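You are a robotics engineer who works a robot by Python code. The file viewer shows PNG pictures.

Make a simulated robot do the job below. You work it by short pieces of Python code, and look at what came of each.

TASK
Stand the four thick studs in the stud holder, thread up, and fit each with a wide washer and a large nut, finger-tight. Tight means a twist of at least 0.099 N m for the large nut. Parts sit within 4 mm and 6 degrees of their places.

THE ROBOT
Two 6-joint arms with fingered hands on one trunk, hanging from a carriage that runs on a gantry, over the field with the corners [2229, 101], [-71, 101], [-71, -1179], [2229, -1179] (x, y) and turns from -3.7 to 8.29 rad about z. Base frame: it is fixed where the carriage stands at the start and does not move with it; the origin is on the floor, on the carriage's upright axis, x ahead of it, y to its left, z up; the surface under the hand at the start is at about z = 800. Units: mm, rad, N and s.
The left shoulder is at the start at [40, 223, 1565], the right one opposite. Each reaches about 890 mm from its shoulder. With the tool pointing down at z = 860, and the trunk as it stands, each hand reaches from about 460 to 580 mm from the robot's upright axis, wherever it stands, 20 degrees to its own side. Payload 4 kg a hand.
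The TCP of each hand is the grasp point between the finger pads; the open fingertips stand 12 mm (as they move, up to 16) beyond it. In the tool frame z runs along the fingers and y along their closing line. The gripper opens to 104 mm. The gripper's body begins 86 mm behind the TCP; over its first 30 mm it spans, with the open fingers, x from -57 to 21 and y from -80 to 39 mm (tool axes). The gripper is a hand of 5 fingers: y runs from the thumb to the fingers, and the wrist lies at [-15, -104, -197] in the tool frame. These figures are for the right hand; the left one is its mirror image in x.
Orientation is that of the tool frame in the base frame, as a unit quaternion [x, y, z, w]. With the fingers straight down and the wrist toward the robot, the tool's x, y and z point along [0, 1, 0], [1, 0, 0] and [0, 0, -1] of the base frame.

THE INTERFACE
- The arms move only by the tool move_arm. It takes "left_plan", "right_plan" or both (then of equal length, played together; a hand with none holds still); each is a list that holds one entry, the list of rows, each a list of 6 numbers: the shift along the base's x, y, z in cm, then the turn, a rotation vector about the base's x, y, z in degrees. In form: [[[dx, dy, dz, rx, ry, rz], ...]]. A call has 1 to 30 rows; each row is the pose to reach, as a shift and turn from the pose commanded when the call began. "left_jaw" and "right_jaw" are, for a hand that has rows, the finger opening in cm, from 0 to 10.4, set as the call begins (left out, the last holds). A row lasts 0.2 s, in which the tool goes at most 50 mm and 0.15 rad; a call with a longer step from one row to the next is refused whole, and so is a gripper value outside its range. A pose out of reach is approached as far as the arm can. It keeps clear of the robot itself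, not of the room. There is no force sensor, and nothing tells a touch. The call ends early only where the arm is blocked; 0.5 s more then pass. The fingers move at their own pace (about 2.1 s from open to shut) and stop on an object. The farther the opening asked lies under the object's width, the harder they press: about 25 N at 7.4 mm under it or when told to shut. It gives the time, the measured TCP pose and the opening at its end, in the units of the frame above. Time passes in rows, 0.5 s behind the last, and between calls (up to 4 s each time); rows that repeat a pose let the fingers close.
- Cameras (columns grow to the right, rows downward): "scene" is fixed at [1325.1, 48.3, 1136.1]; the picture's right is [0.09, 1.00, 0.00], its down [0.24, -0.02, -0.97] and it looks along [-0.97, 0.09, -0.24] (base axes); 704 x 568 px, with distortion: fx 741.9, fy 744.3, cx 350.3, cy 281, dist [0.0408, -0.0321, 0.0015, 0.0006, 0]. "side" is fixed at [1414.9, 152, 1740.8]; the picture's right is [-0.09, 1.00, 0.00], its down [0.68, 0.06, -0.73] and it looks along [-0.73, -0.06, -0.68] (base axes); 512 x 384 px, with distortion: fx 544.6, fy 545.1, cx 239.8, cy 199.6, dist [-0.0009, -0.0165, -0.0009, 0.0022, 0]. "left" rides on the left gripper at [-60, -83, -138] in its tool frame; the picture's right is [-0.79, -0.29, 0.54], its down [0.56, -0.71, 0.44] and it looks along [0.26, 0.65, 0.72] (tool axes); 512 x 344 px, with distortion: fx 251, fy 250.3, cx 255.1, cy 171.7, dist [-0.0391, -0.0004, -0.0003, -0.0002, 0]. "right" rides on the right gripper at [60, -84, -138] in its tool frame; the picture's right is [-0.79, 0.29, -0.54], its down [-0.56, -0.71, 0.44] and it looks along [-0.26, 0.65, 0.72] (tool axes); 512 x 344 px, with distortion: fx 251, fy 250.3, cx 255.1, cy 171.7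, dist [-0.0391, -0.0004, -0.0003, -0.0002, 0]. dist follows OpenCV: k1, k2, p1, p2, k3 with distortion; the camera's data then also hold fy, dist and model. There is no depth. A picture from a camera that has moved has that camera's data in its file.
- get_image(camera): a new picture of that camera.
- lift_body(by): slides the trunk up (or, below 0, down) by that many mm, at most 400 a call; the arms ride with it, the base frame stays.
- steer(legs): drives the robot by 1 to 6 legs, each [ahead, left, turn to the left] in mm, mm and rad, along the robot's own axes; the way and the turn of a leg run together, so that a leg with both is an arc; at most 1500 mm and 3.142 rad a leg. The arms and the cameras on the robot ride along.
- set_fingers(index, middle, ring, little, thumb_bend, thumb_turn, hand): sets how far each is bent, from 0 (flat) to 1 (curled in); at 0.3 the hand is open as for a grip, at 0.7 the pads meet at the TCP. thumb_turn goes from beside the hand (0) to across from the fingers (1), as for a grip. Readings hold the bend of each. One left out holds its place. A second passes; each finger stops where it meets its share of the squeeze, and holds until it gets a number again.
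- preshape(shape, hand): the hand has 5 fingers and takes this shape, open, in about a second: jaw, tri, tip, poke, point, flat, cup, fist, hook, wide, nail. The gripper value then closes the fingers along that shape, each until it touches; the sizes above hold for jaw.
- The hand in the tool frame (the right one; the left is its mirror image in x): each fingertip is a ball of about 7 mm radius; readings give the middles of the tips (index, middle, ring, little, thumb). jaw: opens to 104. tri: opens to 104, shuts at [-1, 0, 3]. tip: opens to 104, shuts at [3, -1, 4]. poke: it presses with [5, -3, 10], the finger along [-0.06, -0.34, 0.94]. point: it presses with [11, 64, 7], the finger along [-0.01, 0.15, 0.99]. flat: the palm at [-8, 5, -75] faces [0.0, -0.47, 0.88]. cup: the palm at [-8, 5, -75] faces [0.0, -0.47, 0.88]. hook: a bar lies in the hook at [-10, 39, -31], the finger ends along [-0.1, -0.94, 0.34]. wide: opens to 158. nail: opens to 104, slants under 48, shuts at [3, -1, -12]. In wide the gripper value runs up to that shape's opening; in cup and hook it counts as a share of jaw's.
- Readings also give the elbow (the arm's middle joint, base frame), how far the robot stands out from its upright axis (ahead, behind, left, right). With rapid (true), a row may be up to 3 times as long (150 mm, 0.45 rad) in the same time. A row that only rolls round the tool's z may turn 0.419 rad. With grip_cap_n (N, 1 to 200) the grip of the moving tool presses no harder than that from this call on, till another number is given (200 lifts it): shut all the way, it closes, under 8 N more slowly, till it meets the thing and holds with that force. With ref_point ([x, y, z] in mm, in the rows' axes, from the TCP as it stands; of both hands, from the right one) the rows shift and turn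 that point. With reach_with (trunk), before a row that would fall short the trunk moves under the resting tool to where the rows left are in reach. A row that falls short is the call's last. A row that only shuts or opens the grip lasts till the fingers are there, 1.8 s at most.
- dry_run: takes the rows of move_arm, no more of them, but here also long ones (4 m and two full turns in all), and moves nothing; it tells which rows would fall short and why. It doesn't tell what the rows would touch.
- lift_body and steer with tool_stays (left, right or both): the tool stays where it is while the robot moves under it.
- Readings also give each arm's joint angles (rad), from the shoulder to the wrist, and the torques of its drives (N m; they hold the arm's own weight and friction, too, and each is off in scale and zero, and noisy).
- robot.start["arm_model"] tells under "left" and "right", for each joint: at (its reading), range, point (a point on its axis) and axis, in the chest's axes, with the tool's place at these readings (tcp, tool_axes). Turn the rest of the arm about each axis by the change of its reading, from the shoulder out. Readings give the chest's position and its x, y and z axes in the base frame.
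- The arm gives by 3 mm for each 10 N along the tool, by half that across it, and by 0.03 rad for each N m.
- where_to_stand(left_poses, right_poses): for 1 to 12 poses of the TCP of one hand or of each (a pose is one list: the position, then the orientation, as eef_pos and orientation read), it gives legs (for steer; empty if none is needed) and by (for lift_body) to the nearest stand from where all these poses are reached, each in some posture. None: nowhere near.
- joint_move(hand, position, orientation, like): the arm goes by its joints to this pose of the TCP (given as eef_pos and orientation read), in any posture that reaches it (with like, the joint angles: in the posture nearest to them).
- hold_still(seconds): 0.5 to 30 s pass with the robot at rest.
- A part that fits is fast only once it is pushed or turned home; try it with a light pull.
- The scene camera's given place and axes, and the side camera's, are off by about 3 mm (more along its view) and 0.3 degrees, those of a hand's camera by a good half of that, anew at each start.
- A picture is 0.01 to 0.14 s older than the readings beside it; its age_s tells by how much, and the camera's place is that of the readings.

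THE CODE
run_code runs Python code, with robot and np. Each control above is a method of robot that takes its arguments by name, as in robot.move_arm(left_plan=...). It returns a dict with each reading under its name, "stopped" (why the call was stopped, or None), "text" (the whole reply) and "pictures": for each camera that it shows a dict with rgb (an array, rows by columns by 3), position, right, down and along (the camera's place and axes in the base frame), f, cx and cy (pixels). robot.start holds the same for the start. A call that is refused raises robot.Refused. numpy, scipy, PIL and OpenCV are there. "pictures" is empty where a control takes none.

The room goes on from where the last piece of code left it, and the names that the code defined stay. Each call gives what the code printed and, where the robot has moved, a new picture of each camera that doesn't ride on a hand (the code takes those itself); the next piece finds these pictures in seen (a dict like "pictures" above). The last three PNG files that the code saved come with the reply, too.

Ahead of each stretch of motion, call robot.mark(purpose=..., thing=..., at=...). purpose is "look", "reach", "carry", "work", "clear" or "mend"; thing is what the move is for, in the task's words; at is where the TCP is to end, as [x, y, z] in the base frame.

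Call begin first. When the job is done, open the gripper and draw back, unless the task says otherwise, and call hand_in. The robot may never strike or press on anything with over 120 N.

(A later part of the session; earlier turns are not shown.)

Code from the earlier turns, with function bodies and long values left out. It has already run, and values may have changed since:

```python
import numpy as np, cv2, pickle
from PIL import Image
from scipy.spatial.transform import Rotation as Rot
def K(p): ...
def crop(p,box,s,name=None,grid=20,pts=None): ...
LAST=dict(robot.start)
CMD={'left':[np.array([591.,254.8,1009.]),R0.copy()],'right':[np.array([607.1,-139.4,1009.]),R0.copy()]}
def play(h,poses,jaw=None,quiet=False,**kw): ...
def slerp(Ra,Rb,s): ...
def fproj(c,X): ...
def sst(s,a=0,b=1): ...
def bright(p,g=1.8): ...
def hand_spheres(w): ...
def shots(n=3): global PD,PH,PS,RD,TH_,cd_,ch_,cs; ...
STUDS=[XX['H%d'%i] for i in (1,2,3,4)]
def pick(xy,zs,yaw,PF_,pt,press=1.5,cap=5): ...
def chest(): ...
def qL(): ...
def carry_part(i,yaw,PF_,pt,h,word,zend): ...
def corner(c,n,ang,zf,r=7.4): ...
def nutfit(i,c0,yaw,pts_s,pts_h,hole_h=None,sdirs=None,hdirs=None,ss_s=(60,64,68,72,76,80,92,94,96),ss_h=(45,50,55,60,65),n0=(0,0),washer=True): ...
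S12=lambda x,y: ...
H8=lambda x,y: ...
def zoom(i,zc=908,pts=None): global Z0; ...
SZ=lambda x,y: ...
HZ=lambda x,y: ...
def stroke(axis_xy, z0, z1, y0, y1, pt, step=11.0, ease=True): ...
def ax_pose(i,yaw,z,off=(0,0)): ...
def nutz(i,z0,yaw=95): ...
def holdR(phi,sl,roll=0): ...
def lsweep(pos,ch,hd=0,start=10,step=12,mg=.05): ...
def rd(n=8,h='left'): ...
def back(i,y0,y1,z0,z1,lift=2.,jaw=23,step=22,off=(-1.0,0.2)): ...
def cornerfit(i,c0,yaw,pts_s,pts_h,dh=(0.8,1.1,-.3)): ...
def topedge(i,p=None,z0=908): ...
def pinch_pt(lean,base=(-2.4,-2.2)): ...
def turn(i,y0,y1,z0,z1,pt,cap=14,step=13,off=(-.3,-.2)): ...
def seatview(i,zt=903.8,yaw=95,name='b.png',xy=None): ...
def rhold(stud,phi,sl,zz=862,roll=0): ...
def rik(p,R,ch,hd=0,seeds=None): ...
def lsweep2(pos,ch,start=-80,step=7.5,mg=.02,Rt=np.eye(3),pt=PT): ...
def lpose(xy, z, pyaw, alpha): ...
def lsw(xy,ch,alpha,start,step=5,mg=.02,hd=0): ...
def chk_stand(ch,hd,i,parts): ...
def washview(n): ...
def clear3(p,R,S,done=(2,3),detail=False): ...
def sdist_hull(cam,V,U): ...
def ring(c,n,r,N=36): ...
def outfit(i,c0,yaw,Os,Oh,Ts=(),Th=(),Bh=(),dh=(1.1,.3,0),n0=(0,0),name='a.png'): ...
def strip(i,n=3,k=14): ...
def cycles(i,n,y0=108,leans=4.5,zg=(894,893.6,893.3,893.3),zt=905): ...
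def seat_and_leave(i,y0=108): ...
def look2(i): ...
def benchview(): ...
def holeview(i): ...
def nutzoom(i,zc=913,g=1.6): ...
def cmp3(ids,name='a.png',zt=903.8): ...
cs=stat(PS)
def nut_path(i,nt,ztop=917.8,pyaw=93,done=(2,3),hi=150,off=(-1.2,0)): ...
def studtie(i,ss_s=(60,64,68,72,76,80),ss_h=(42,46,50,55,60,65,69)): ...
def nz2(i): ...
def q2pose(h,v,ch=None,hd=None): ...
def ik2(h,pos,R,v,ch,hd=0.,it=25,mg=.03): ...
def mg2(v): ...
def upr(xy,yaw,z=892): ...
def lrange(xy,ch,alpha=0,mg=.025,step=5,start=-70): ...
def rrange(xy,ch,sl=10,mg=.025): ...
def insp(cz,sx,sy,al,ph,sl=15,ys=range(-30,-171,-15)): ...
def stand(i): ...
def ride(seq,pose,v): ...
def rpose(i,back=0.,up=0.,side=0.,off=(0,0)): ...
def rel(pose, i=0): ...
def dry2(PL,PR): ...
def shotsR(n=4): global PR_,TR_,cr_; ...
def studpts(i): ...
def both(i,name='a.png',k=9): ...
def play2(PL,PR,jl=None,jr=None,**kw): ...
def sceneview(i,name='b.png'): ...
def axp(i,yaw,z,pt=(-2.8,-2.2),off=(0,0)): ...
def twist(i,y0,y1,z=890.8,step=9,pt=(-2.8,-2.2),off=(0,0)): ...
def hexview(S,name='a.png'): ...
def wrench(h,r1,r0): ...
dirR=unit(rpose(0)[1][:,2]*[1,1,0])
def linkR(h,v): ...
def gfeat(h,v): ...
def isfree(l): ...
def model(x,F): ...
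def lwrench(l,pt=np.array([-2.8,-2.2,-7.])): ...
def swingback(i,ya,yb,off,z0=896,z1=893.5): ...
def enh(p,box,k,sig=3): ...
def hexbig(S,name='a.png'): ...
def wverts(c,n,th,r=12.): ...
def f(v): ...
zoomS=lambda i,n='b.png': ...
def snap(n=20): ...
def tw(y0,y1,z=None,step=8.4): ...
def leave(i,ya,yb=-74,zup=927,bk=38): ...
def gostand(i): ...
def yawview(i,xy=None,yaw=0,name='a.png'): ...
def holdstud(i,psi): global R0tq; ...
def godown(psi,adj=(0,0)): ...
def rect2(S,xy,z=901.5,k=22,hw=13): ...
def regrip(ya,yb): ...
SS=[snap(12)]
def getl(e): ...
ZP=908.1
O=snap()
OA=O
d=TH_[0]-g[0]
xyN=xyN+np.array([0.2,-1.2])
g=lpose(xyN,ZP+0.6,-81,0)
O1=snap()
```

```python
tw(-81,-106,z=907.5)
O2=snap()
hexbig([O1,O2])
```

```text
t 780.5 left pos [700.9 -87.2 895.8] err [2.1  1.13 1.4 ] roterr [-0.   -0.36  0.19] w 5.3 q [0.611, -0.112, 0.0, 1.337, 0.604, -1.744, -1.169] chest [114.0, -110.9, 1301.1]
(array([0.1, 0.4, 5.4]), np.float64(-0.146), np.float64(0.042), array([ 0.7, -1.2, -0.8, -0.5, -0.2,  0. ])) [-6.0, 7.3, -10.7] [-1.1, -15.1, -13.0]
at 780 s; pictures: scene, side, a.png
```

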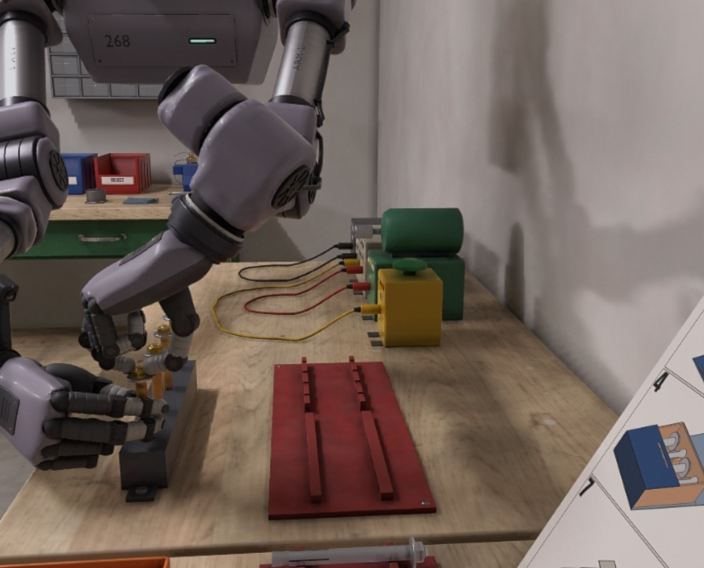

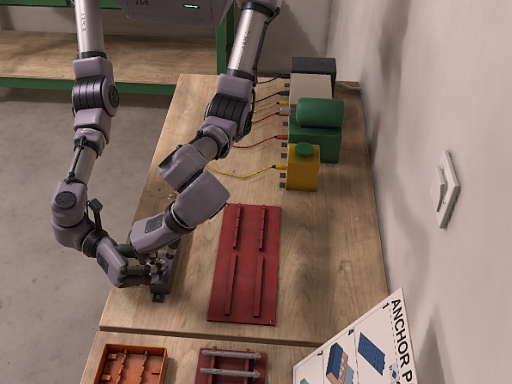

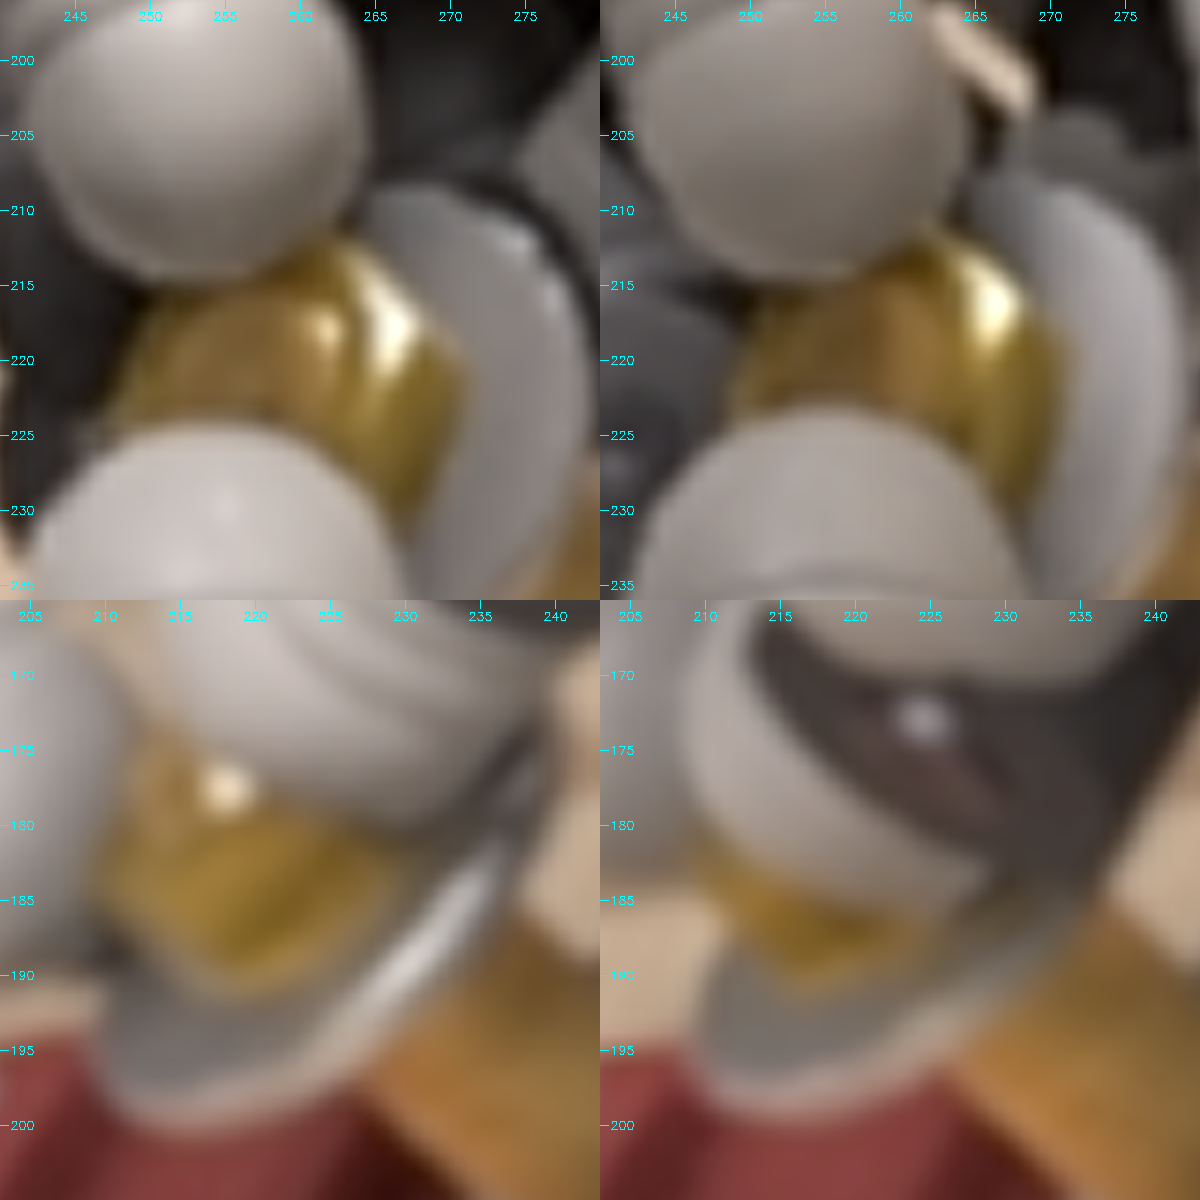

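```python
tw(-106,-121,z=907.3)
O3=snap()
hexbig([O1,O2,O3]); print(wrench('right',LAST,R0tq)[0])
```

```text
t 781.2 left pos [697.8 -88.5 895.3] err [-0.05  0.54  1.1 ] roterr [-0.06 -0.17  0.26] w 5.2 q [0.71, -0.105, 0.0, 1.168, 0.651, -1.843, -1.393] chest [112.9, -111.3, 1300.4]
(array([-1.7, -0.9,  3.6]), np.float64(-0.116), np.float64(0.042), array([ 0.6,  0.1, -1. ,  0. , -0. ,  0. ])) [-6.0, 7.3, -10.7] [-1.1, -15.1, -13.0]
[  3.6 -19.6   0.6]
at 781 s; pictures: scene, side, a.png
```

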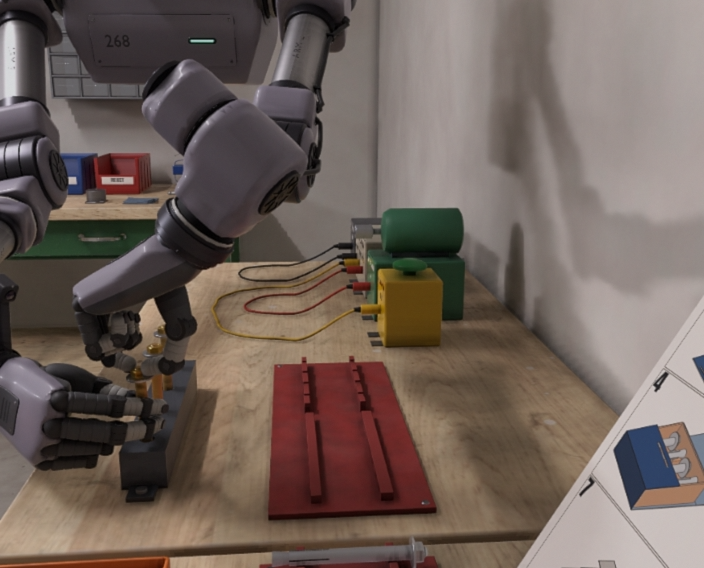

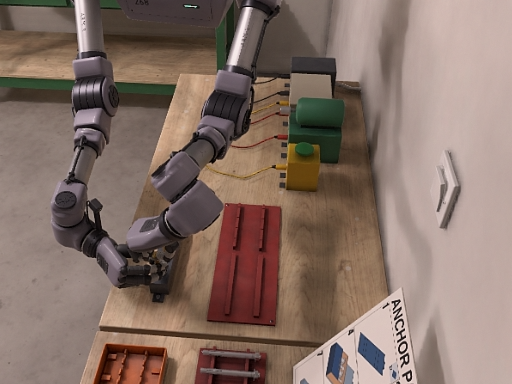

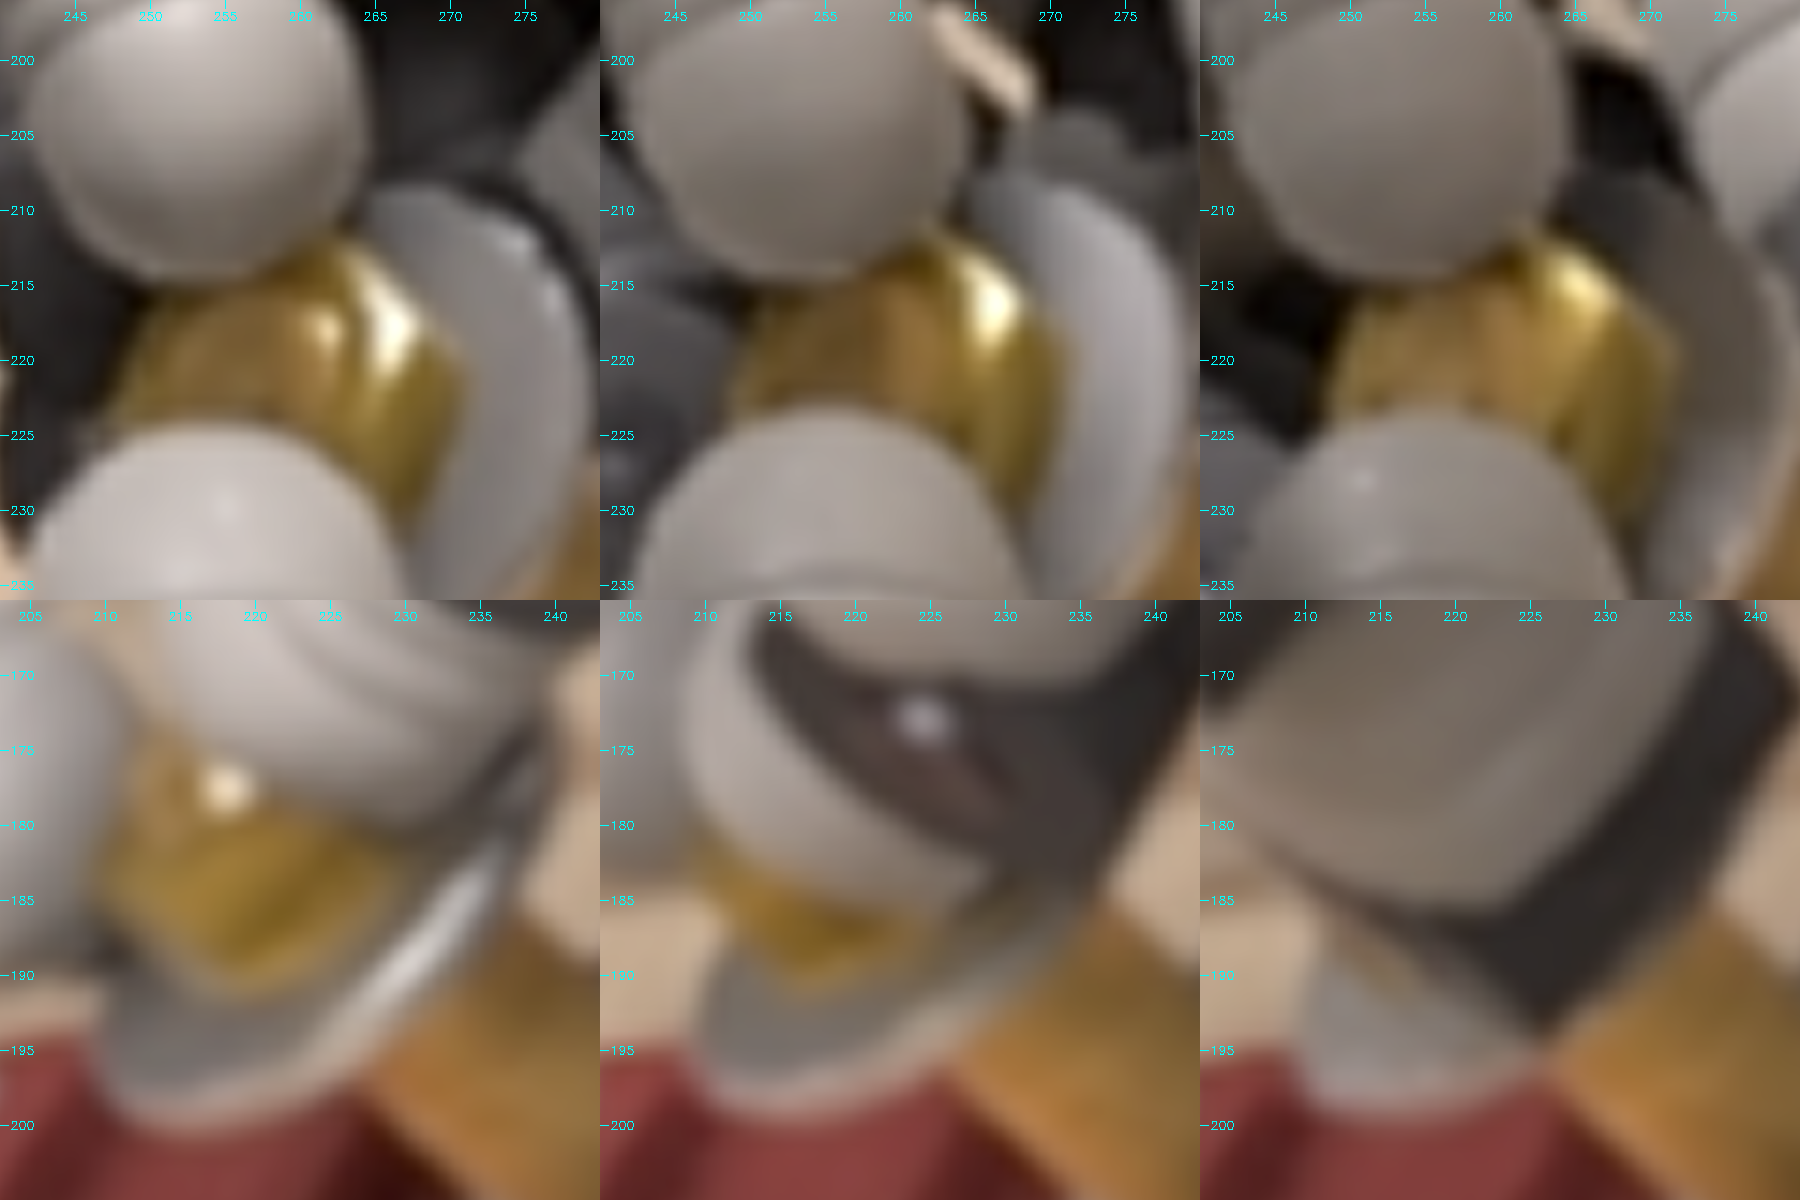

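```python
print(len(SS),[lwrench(s[5])[1] for s in SS])
Image.fromarray(np.vstack([np.hstack([crop(bright(s[0],1.15),(240,196,280,236),12,None,5) for s in SS[:4]]),np.hstack([crop(bright(s[1],1.05),(203,165,243,205),12,None,5) for s in SS[:4]])])).save('a.png')
c=np.round(fproj(cs,np.r_[STUDS[3][:2],890])[0]).astype(int)
Image.fromarray(np.hstack([crop(bright(s[4],1.5),(c[0]-24,c[1]-32,c[0]+24,c[1]+10),10,None,10) for s in (OA,O1,O2,O3)])).save('c.png')
Image.fromarray(np.hstack([crop(bright(O3[1],1.0),(190,150,300,250),8,None,20),crop(bright(O3[4],1.4),(90,360,200,460),8,None,20)])).save('b.png')
```

```text
4 [np.float64(0.003), np.float64(-0.099), np.float64(-0.197), np.float64(-0.272)]
at 781 s; pictures: a.png, c.png, b.png
```

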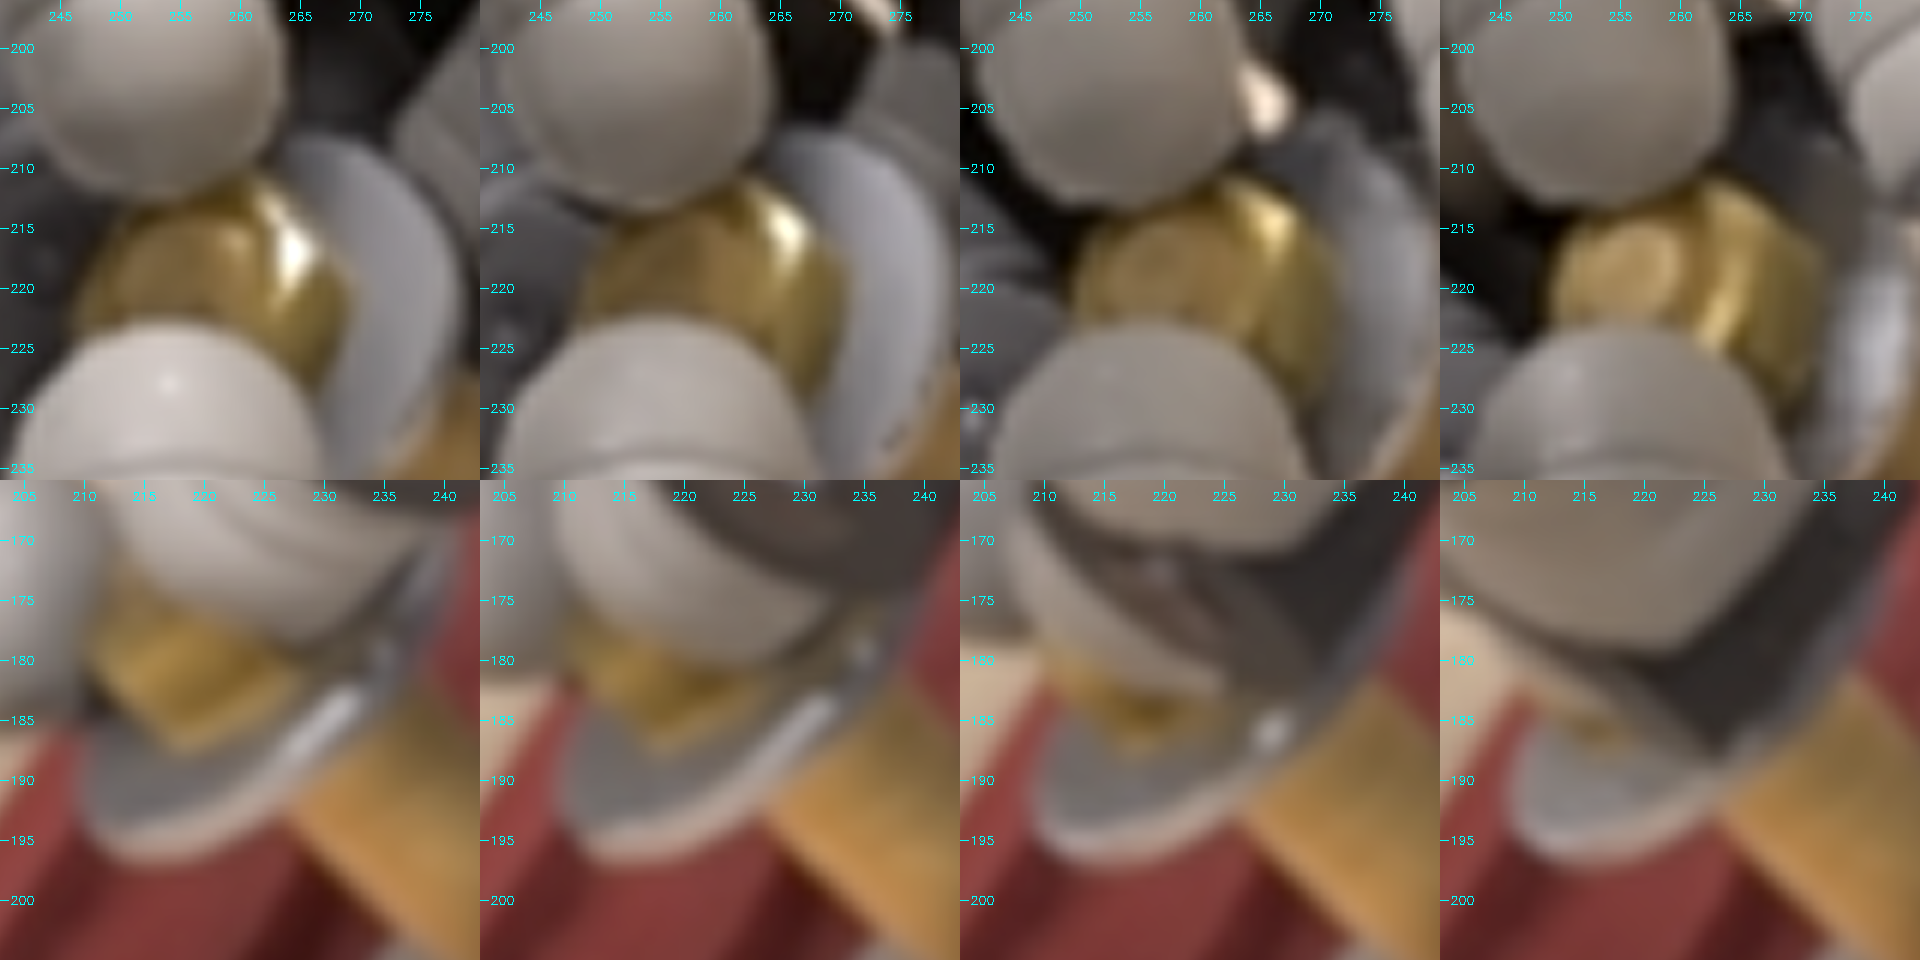

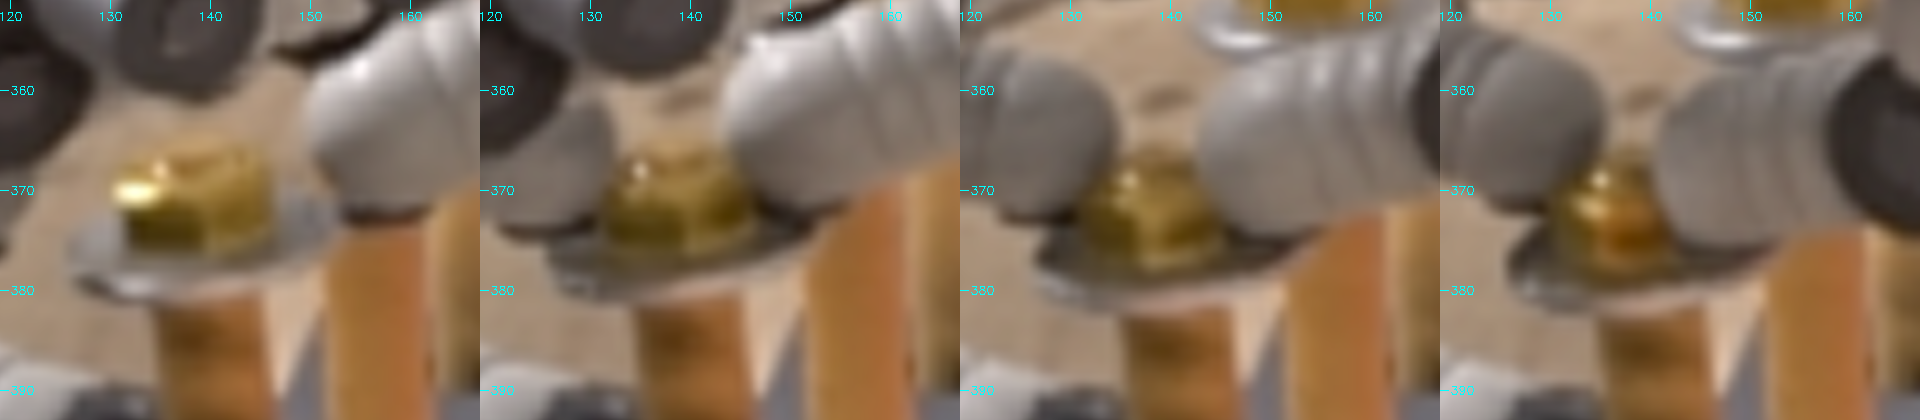

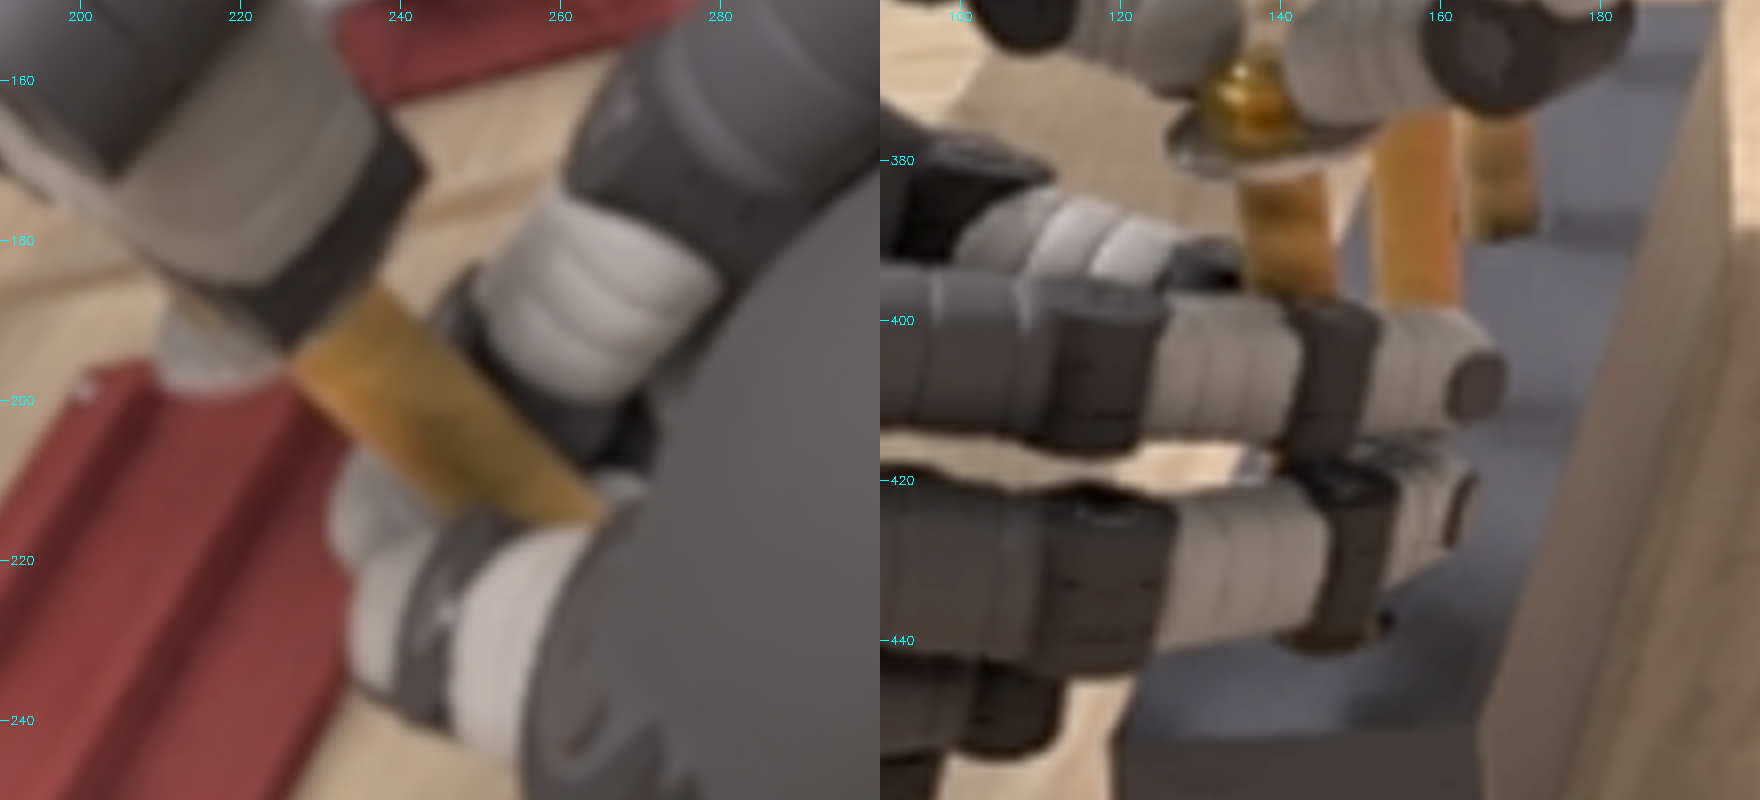

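```python
from scipy.ndimage import gaussian_filter
def shank(s,p0=(232,191),ang=42,L=(-4,34),W=11,k=12):
    im=s[1]['rgb'].astype(np.float32); a=np.radians(ang); d=np.array([np.cos(a),np.sin(a)]); n=np.array([-d[1],d[0]])
    T,U=np.meshgrid(np.arange(L[0],L[1],1/k),np.arange(-W,W,1/k),indexing='ij')
    X=(p0[0]+T*d[0]+U*n[0]).astype(np.float32); Y=(p0[1]+T*d[1]+U*n[1]).astype(np.float32)
    return cv2.remap(im,X,Y,cv2.INTER_CUBIC)
def hp(im,k=12):
    g=np.log(im.sum(2)+10); g=g-gaussian_filter(g,(3*k,0.01)); g=g-gaussian_filter(g,(0.01,2.5*k)); return np.clip(128+g*4000,0,255)
A=[shank(s) for s in (O,OA,O1,O2,O3)]
Image.fromarray(np.vstack([np.hstack([np.clip(a,0,255) for a in A]),np.hstack([np.repeat(hp(a)[...,None],3,2) for a in A])]).astype(np.uint8)).save('a.png')
print(O1[1]['rgb'].dtype)
```

```text
uint8
at 781 s; pictures: a.png
```

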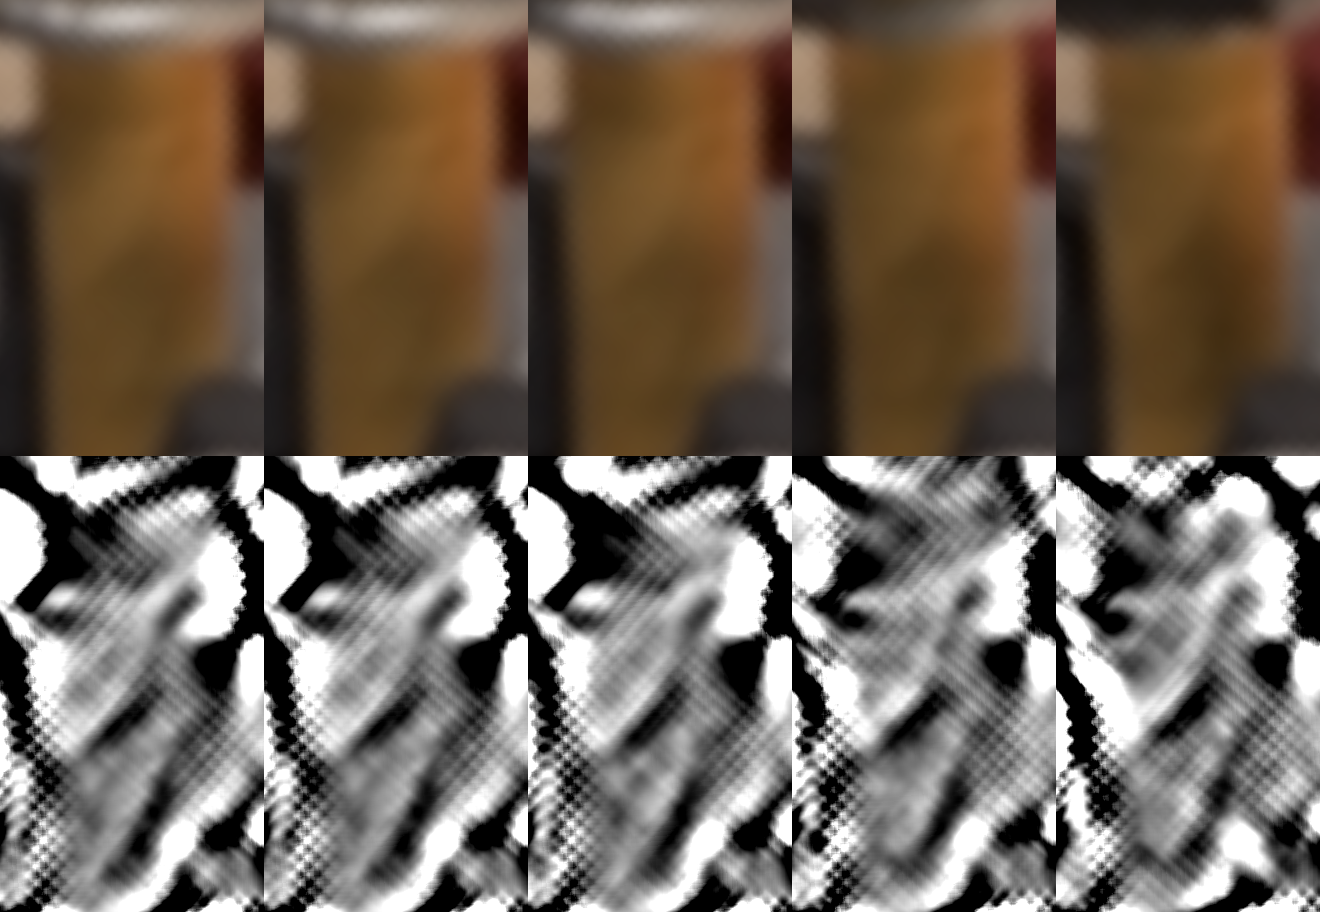

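```python
b=CMD['right']
xyN=xyN+np.array([0,-0.4])
PR=[(b[0]-dirR*4,b[1]),(b[0]-dirR*6,b[1]),(b[0]-dirR*6,b[1])]
PL=[lpose(xyN,907.3,y,0) for y in (-122,-129,-137)]
print(dry2(PL,PR).split('\n')[0])
play2(PL,PR)
print(lwrench(LAST),LAST['left_fingertips'][0],LAST['left_fingertips'][4],wrench('right',LAST,R0tq)[0],LAST['right_fingertips'])
P4=snap()
hexbig([O2,O3,P4])
```

```text
every row is in reach
t 782.1 left pos [696.9 -88.  895.3] err [0.21 1.91 1.1 ] roterr [ 0.07 -0.12  0.61] w 4.9 q [0.834, -0.122, 0.0, 0.937, 0.63, -1.923, -1.651] chest [113.2, -111.0, 1300.6]
t 782.1 right pos [692.2 -74.  863.1] err [-4.22 19.36  0.94] roterr [0.84 0.15 0.51] w 0.0 q [0.571, -0.229, 0.0, 0.833, 1.234, -1.075, -0.222] chest [113.2, -111.0, 1300.6]
(array([-2.9, -3.5,  3.9]), np.float64(-0.207), np.float64(0.042), array([ 0.4,  0.6, -0.8,  0.2,  0. , -0. ])) [-7.1, 7.8, -11.5] [-1.1, -15.1, -13.0] [  4.1 -27.7   0.9] [[6.5, 2.8, 3.5], [-10.3, 3.6, 4.1], [-27.8, -3.9, -66.2], [-43.4, -7.5, -70.7], [-0.4, -5.6, 1.9]]
at 782 s; pictures: scene, side, a.png
```

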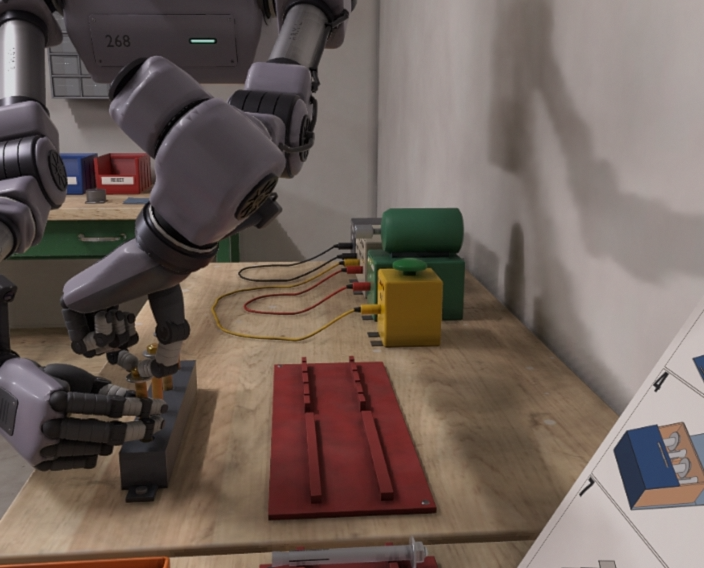

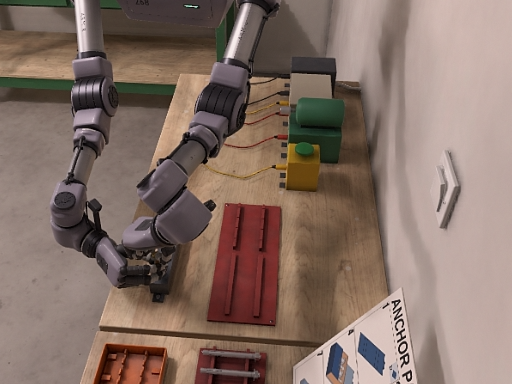

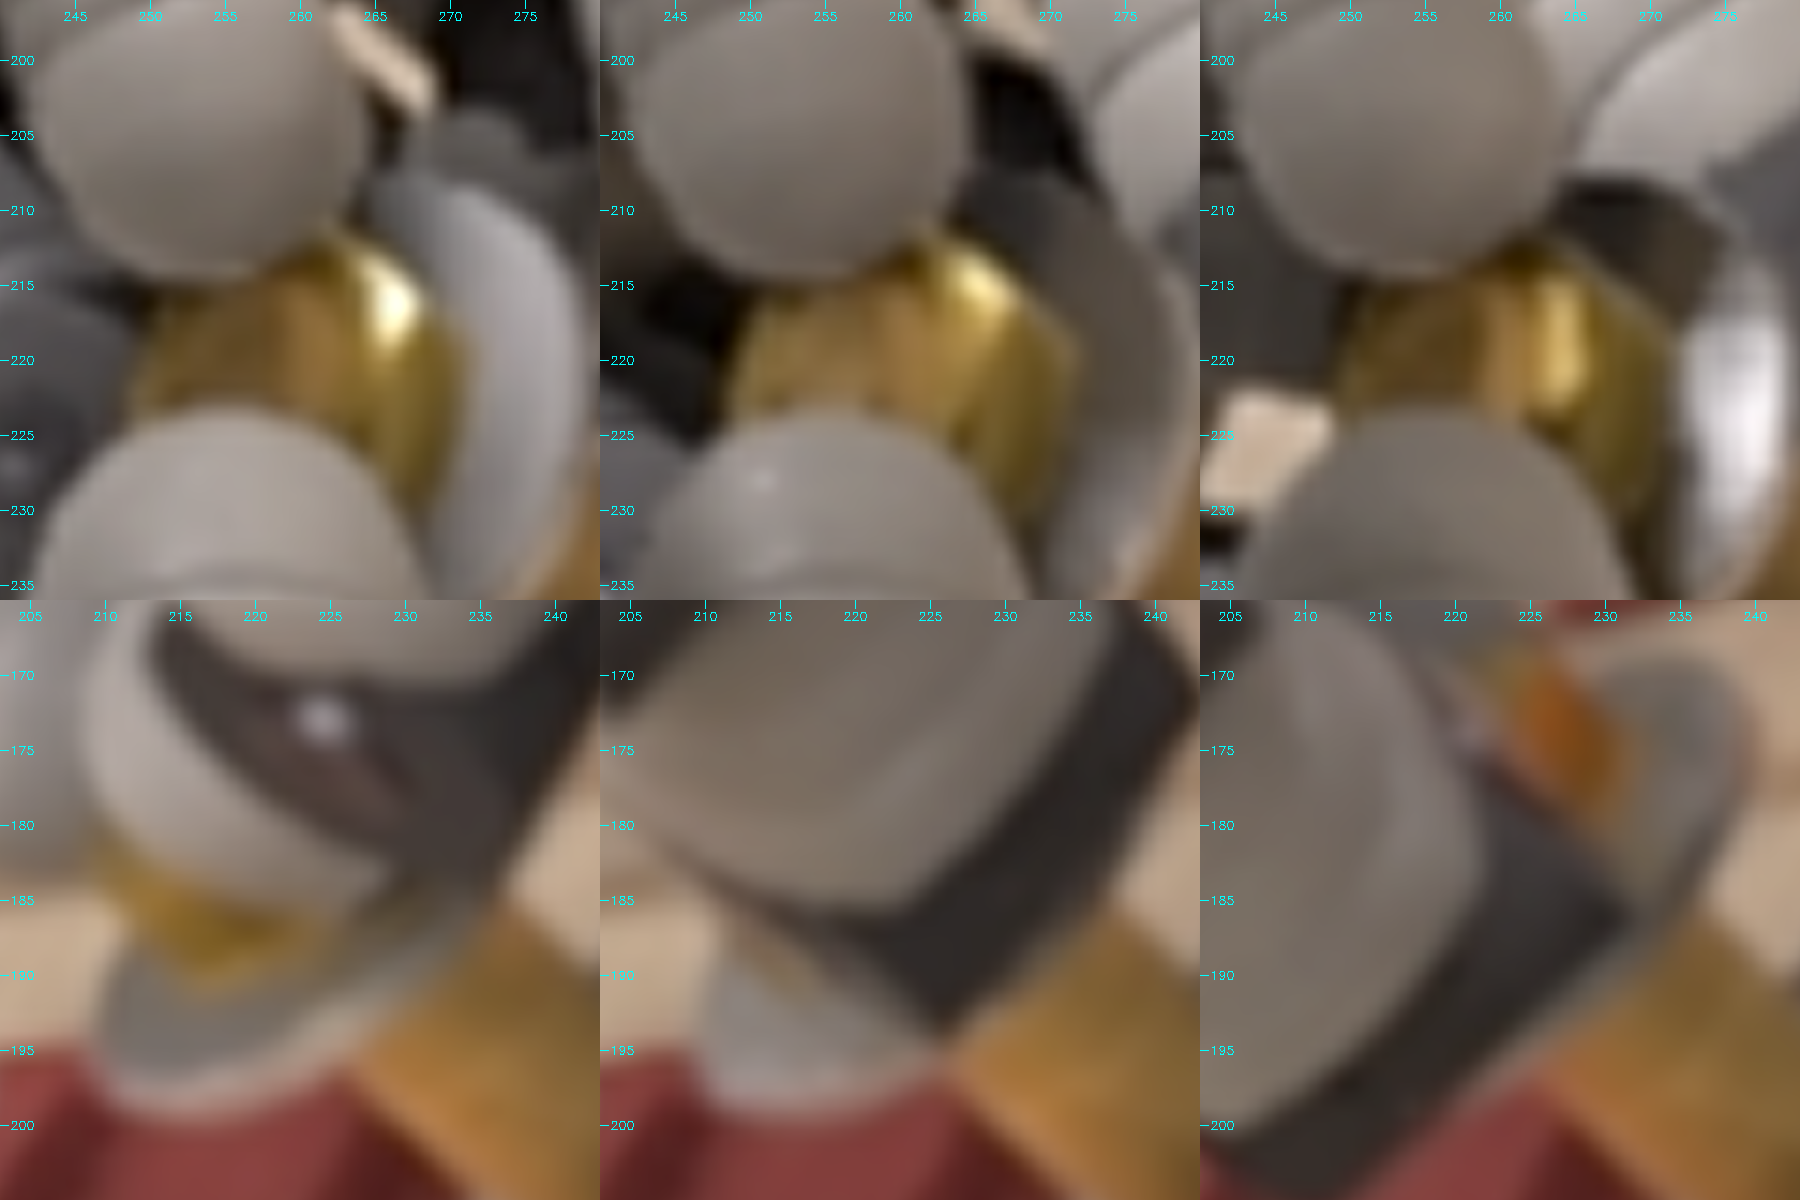

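```python
xyN=xyN+np.array([-0.5,0.1])
tw(-137,-150,z=907.1)
P5=snap()
hexbig([O3,P4,P5]); print(wrench('right',LAST,R0tq)[0])
c=np.round(fproj(cs,np.r_[STUDS[3][:2],890])[0]).astype(int)
Image.fromarray(np.hstack([crop(bright(s[4],1.5),(c[0]-24,c[1]-32,c[0]+24,c[1]+10),10,None,10) for s in (O2,O3,P4,P5)])).save('c.png')
```

```text
t 782.8 left pos [696.1 -88.6 895.5] err [0.93 1.33 1.5 ] roterr [ 0.08 -0.1   0.26] w 5.0 q [0.963, -0.143, 0.0, 0.679, 0.572, -1.946, -1.895] chest [113.3, -110.9, 1300.6]
(array([-2.3, -2.6,  6.7]), np.float64(-0.166), np.float64(0.042), array([ 1.3, -1.9, -2.1, -0.8,  0.1,  0.1])) [-7.1, 7.8, -11.5] [-1.1, -15.1, -13.0]
[  4.4 -26.5   0.4]
at 783 s; pictures: scene, side, a.png, c.png
```

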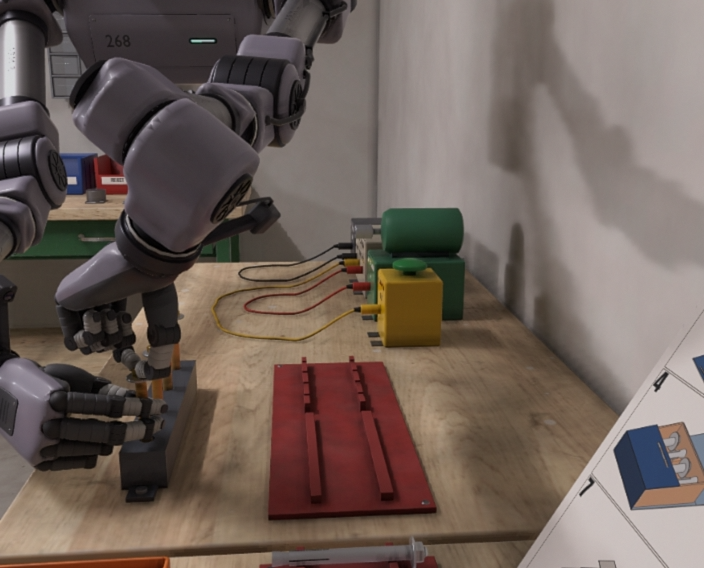

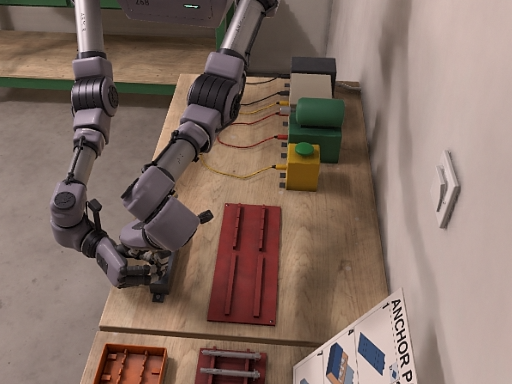

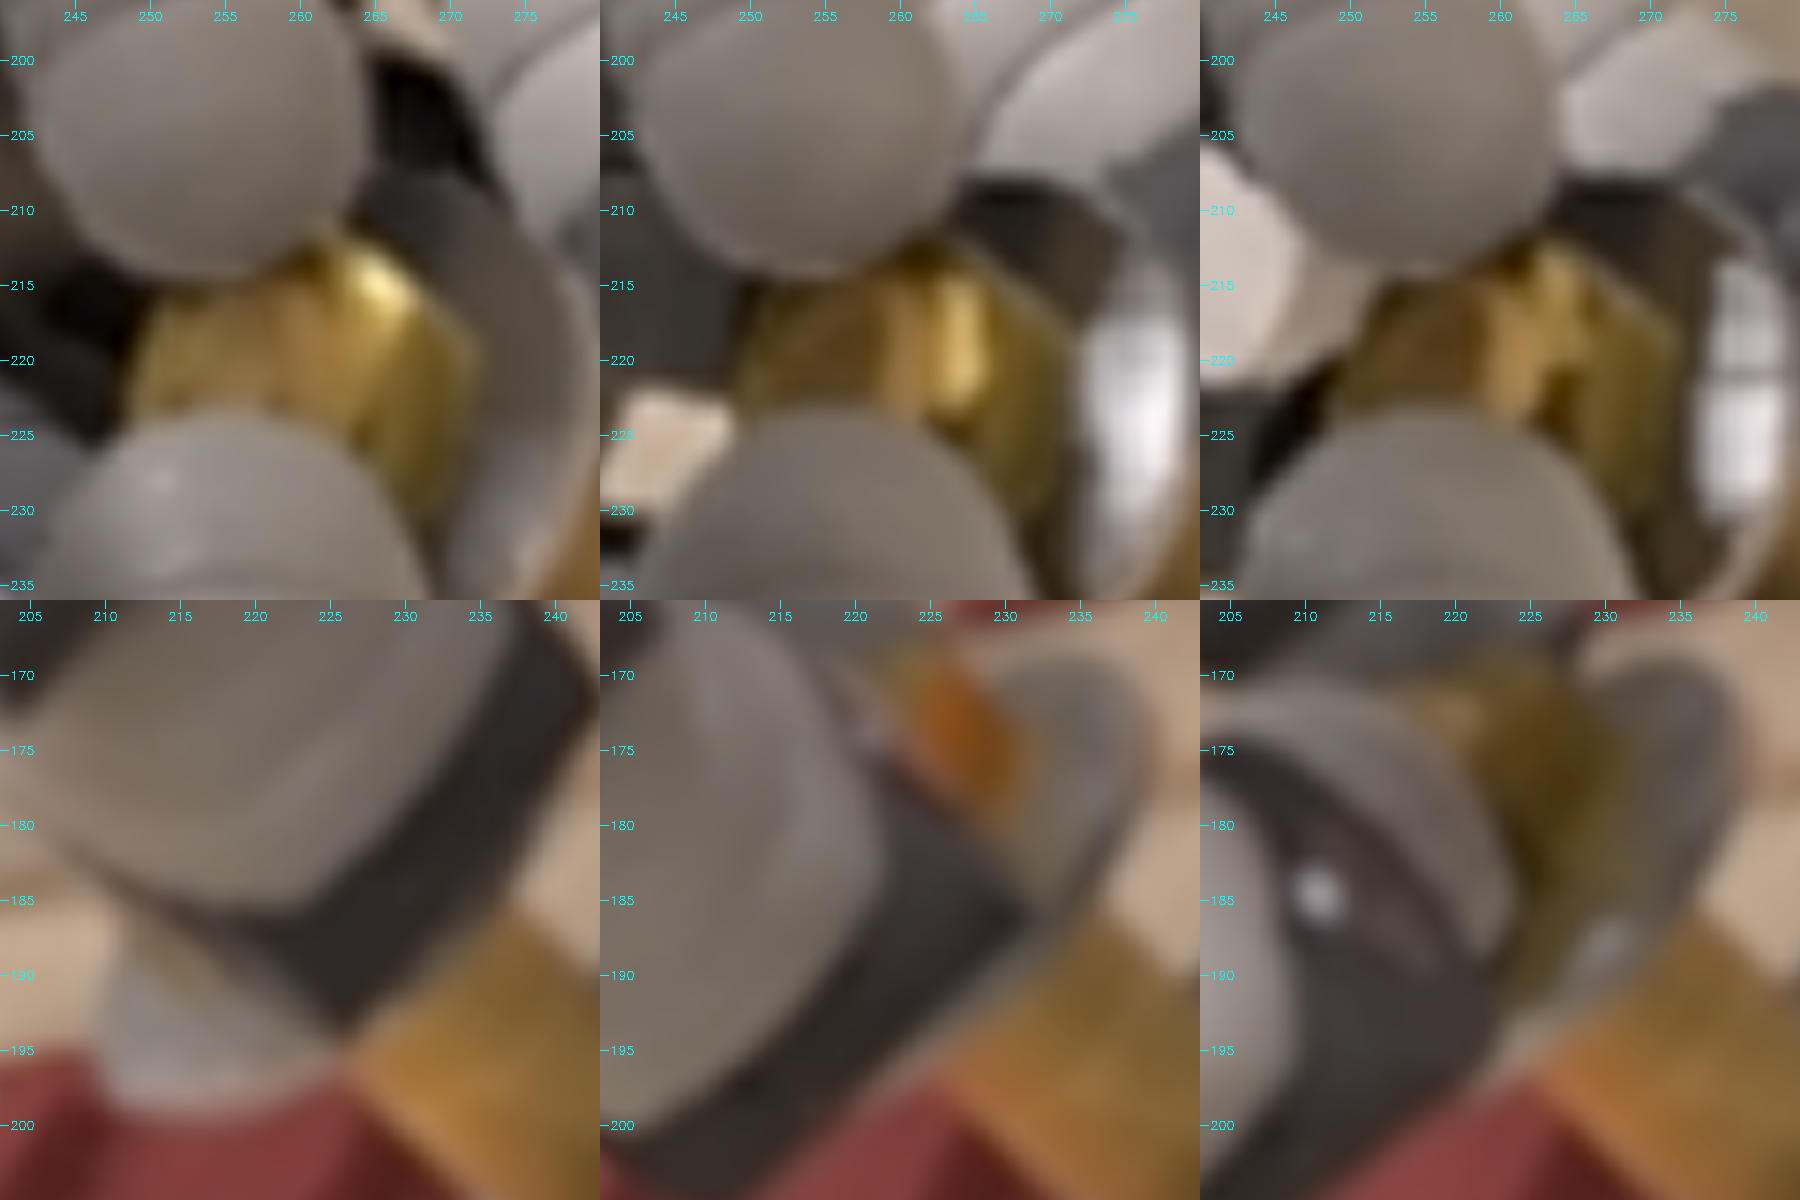

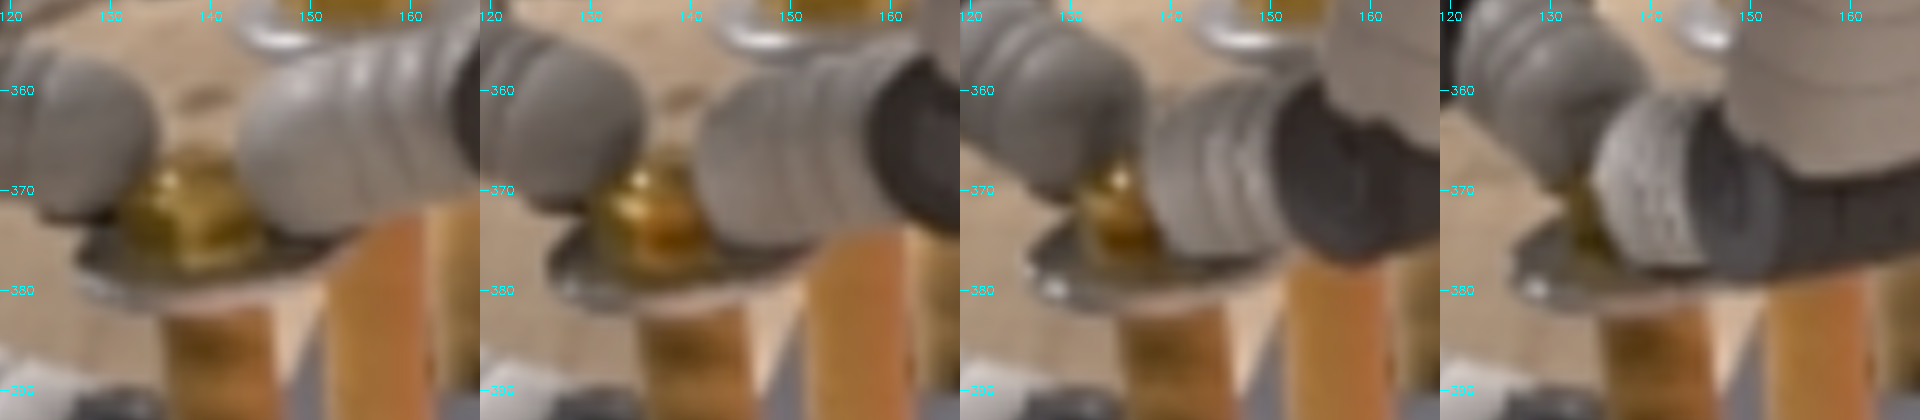

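```python
a=CMD['left']; b=CMD['right']
PL1=[(a[0]+[0,0,2.5],a[1]),(a[0]+[0,0,3],a[1]),lpose(xyN,914,-147,0),lpose(xyN,924,-141,0)]
PR1=[(b[0]+dirR*d,b[1]) for d in (5,10,14,16.5)]
n=9
gl=lpose(STUDS[3][:2]+[-20,15],1040,-90,0); a2=PL1[-1]
PL2=[(a2[0]+(gl[0]-a2[0])*np.array([sst(k/n,.1,1),sst(k/n,.1,1),sst(k/n,-.1,1)]),slerp(a2[1],gl[1],sst(k/n,-.3,1.15)/sst(1,-.3,1.15))) for k in range(1,n+1)]
b2=PR1[-1]; gr=rpose(3,130,35)
PR2=[(b2[0]+(rpose(3,130)[0]-b2[0])*sst(k/n,0.12,1)+np.array([0,0,35])*sst(k/n,.4,1),gr[1]) for k in range(1,n+1)]
print(dry2(PL1+PL2,PR1+PR2).split('\n')[0])
for k,q in enumerate(PR2):
    w=min(50,(0.2*(k+1)+0.27)*50)
    print(k,np.round(q[0]),round(w),round(clear3(*q,hand_spheres(w)[3:],(0,1,2)),1),round(clear3(*q,hand_spheres(w),(0,1,2)),1),np.round(PL2[k][0]),np.round(np.linalg.norm(Rot.from_matrix(PL2[k][1]@([a2]+PL2)[k][1].T).as_rotvec()),3))
```

```text
every row is in reach
0 [693. -77. 862.] 24 7.7 6.1 [696. -90. 922.] 0.179
1 [694. -82. 863.] 34 12.6 8.5 [695. -89. 935.] 0.092
2 [697. -96. 867.] 44 22.9 13.2 [693. -86. 951.] 0.101
3 [ 701. -116.  873.] 50 37.5 23.1 [690. -83. 968.] 0.105
4 [ 705. -140.  885.] 50 60.7 45.7 [687. -79. 985.] 0.104
5 [ 710. -163.  900.] 50 87.8 72.0 [ 683.  -75. 1001.] 0.098
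6 [ 714. -184.  915.] 50 110.8 92.9 [ 681.  -71. 1015.] 0.088
7 [ 717. -199.  927.] 50 126.9 109.2 [ 679.  -69. 1024.] 0.072
8 [ 718. -204.  932.] 50 133.3 115.6 [ 678.  -68. 1027.] 0.051
at 783 s; pictures: scene, side
```

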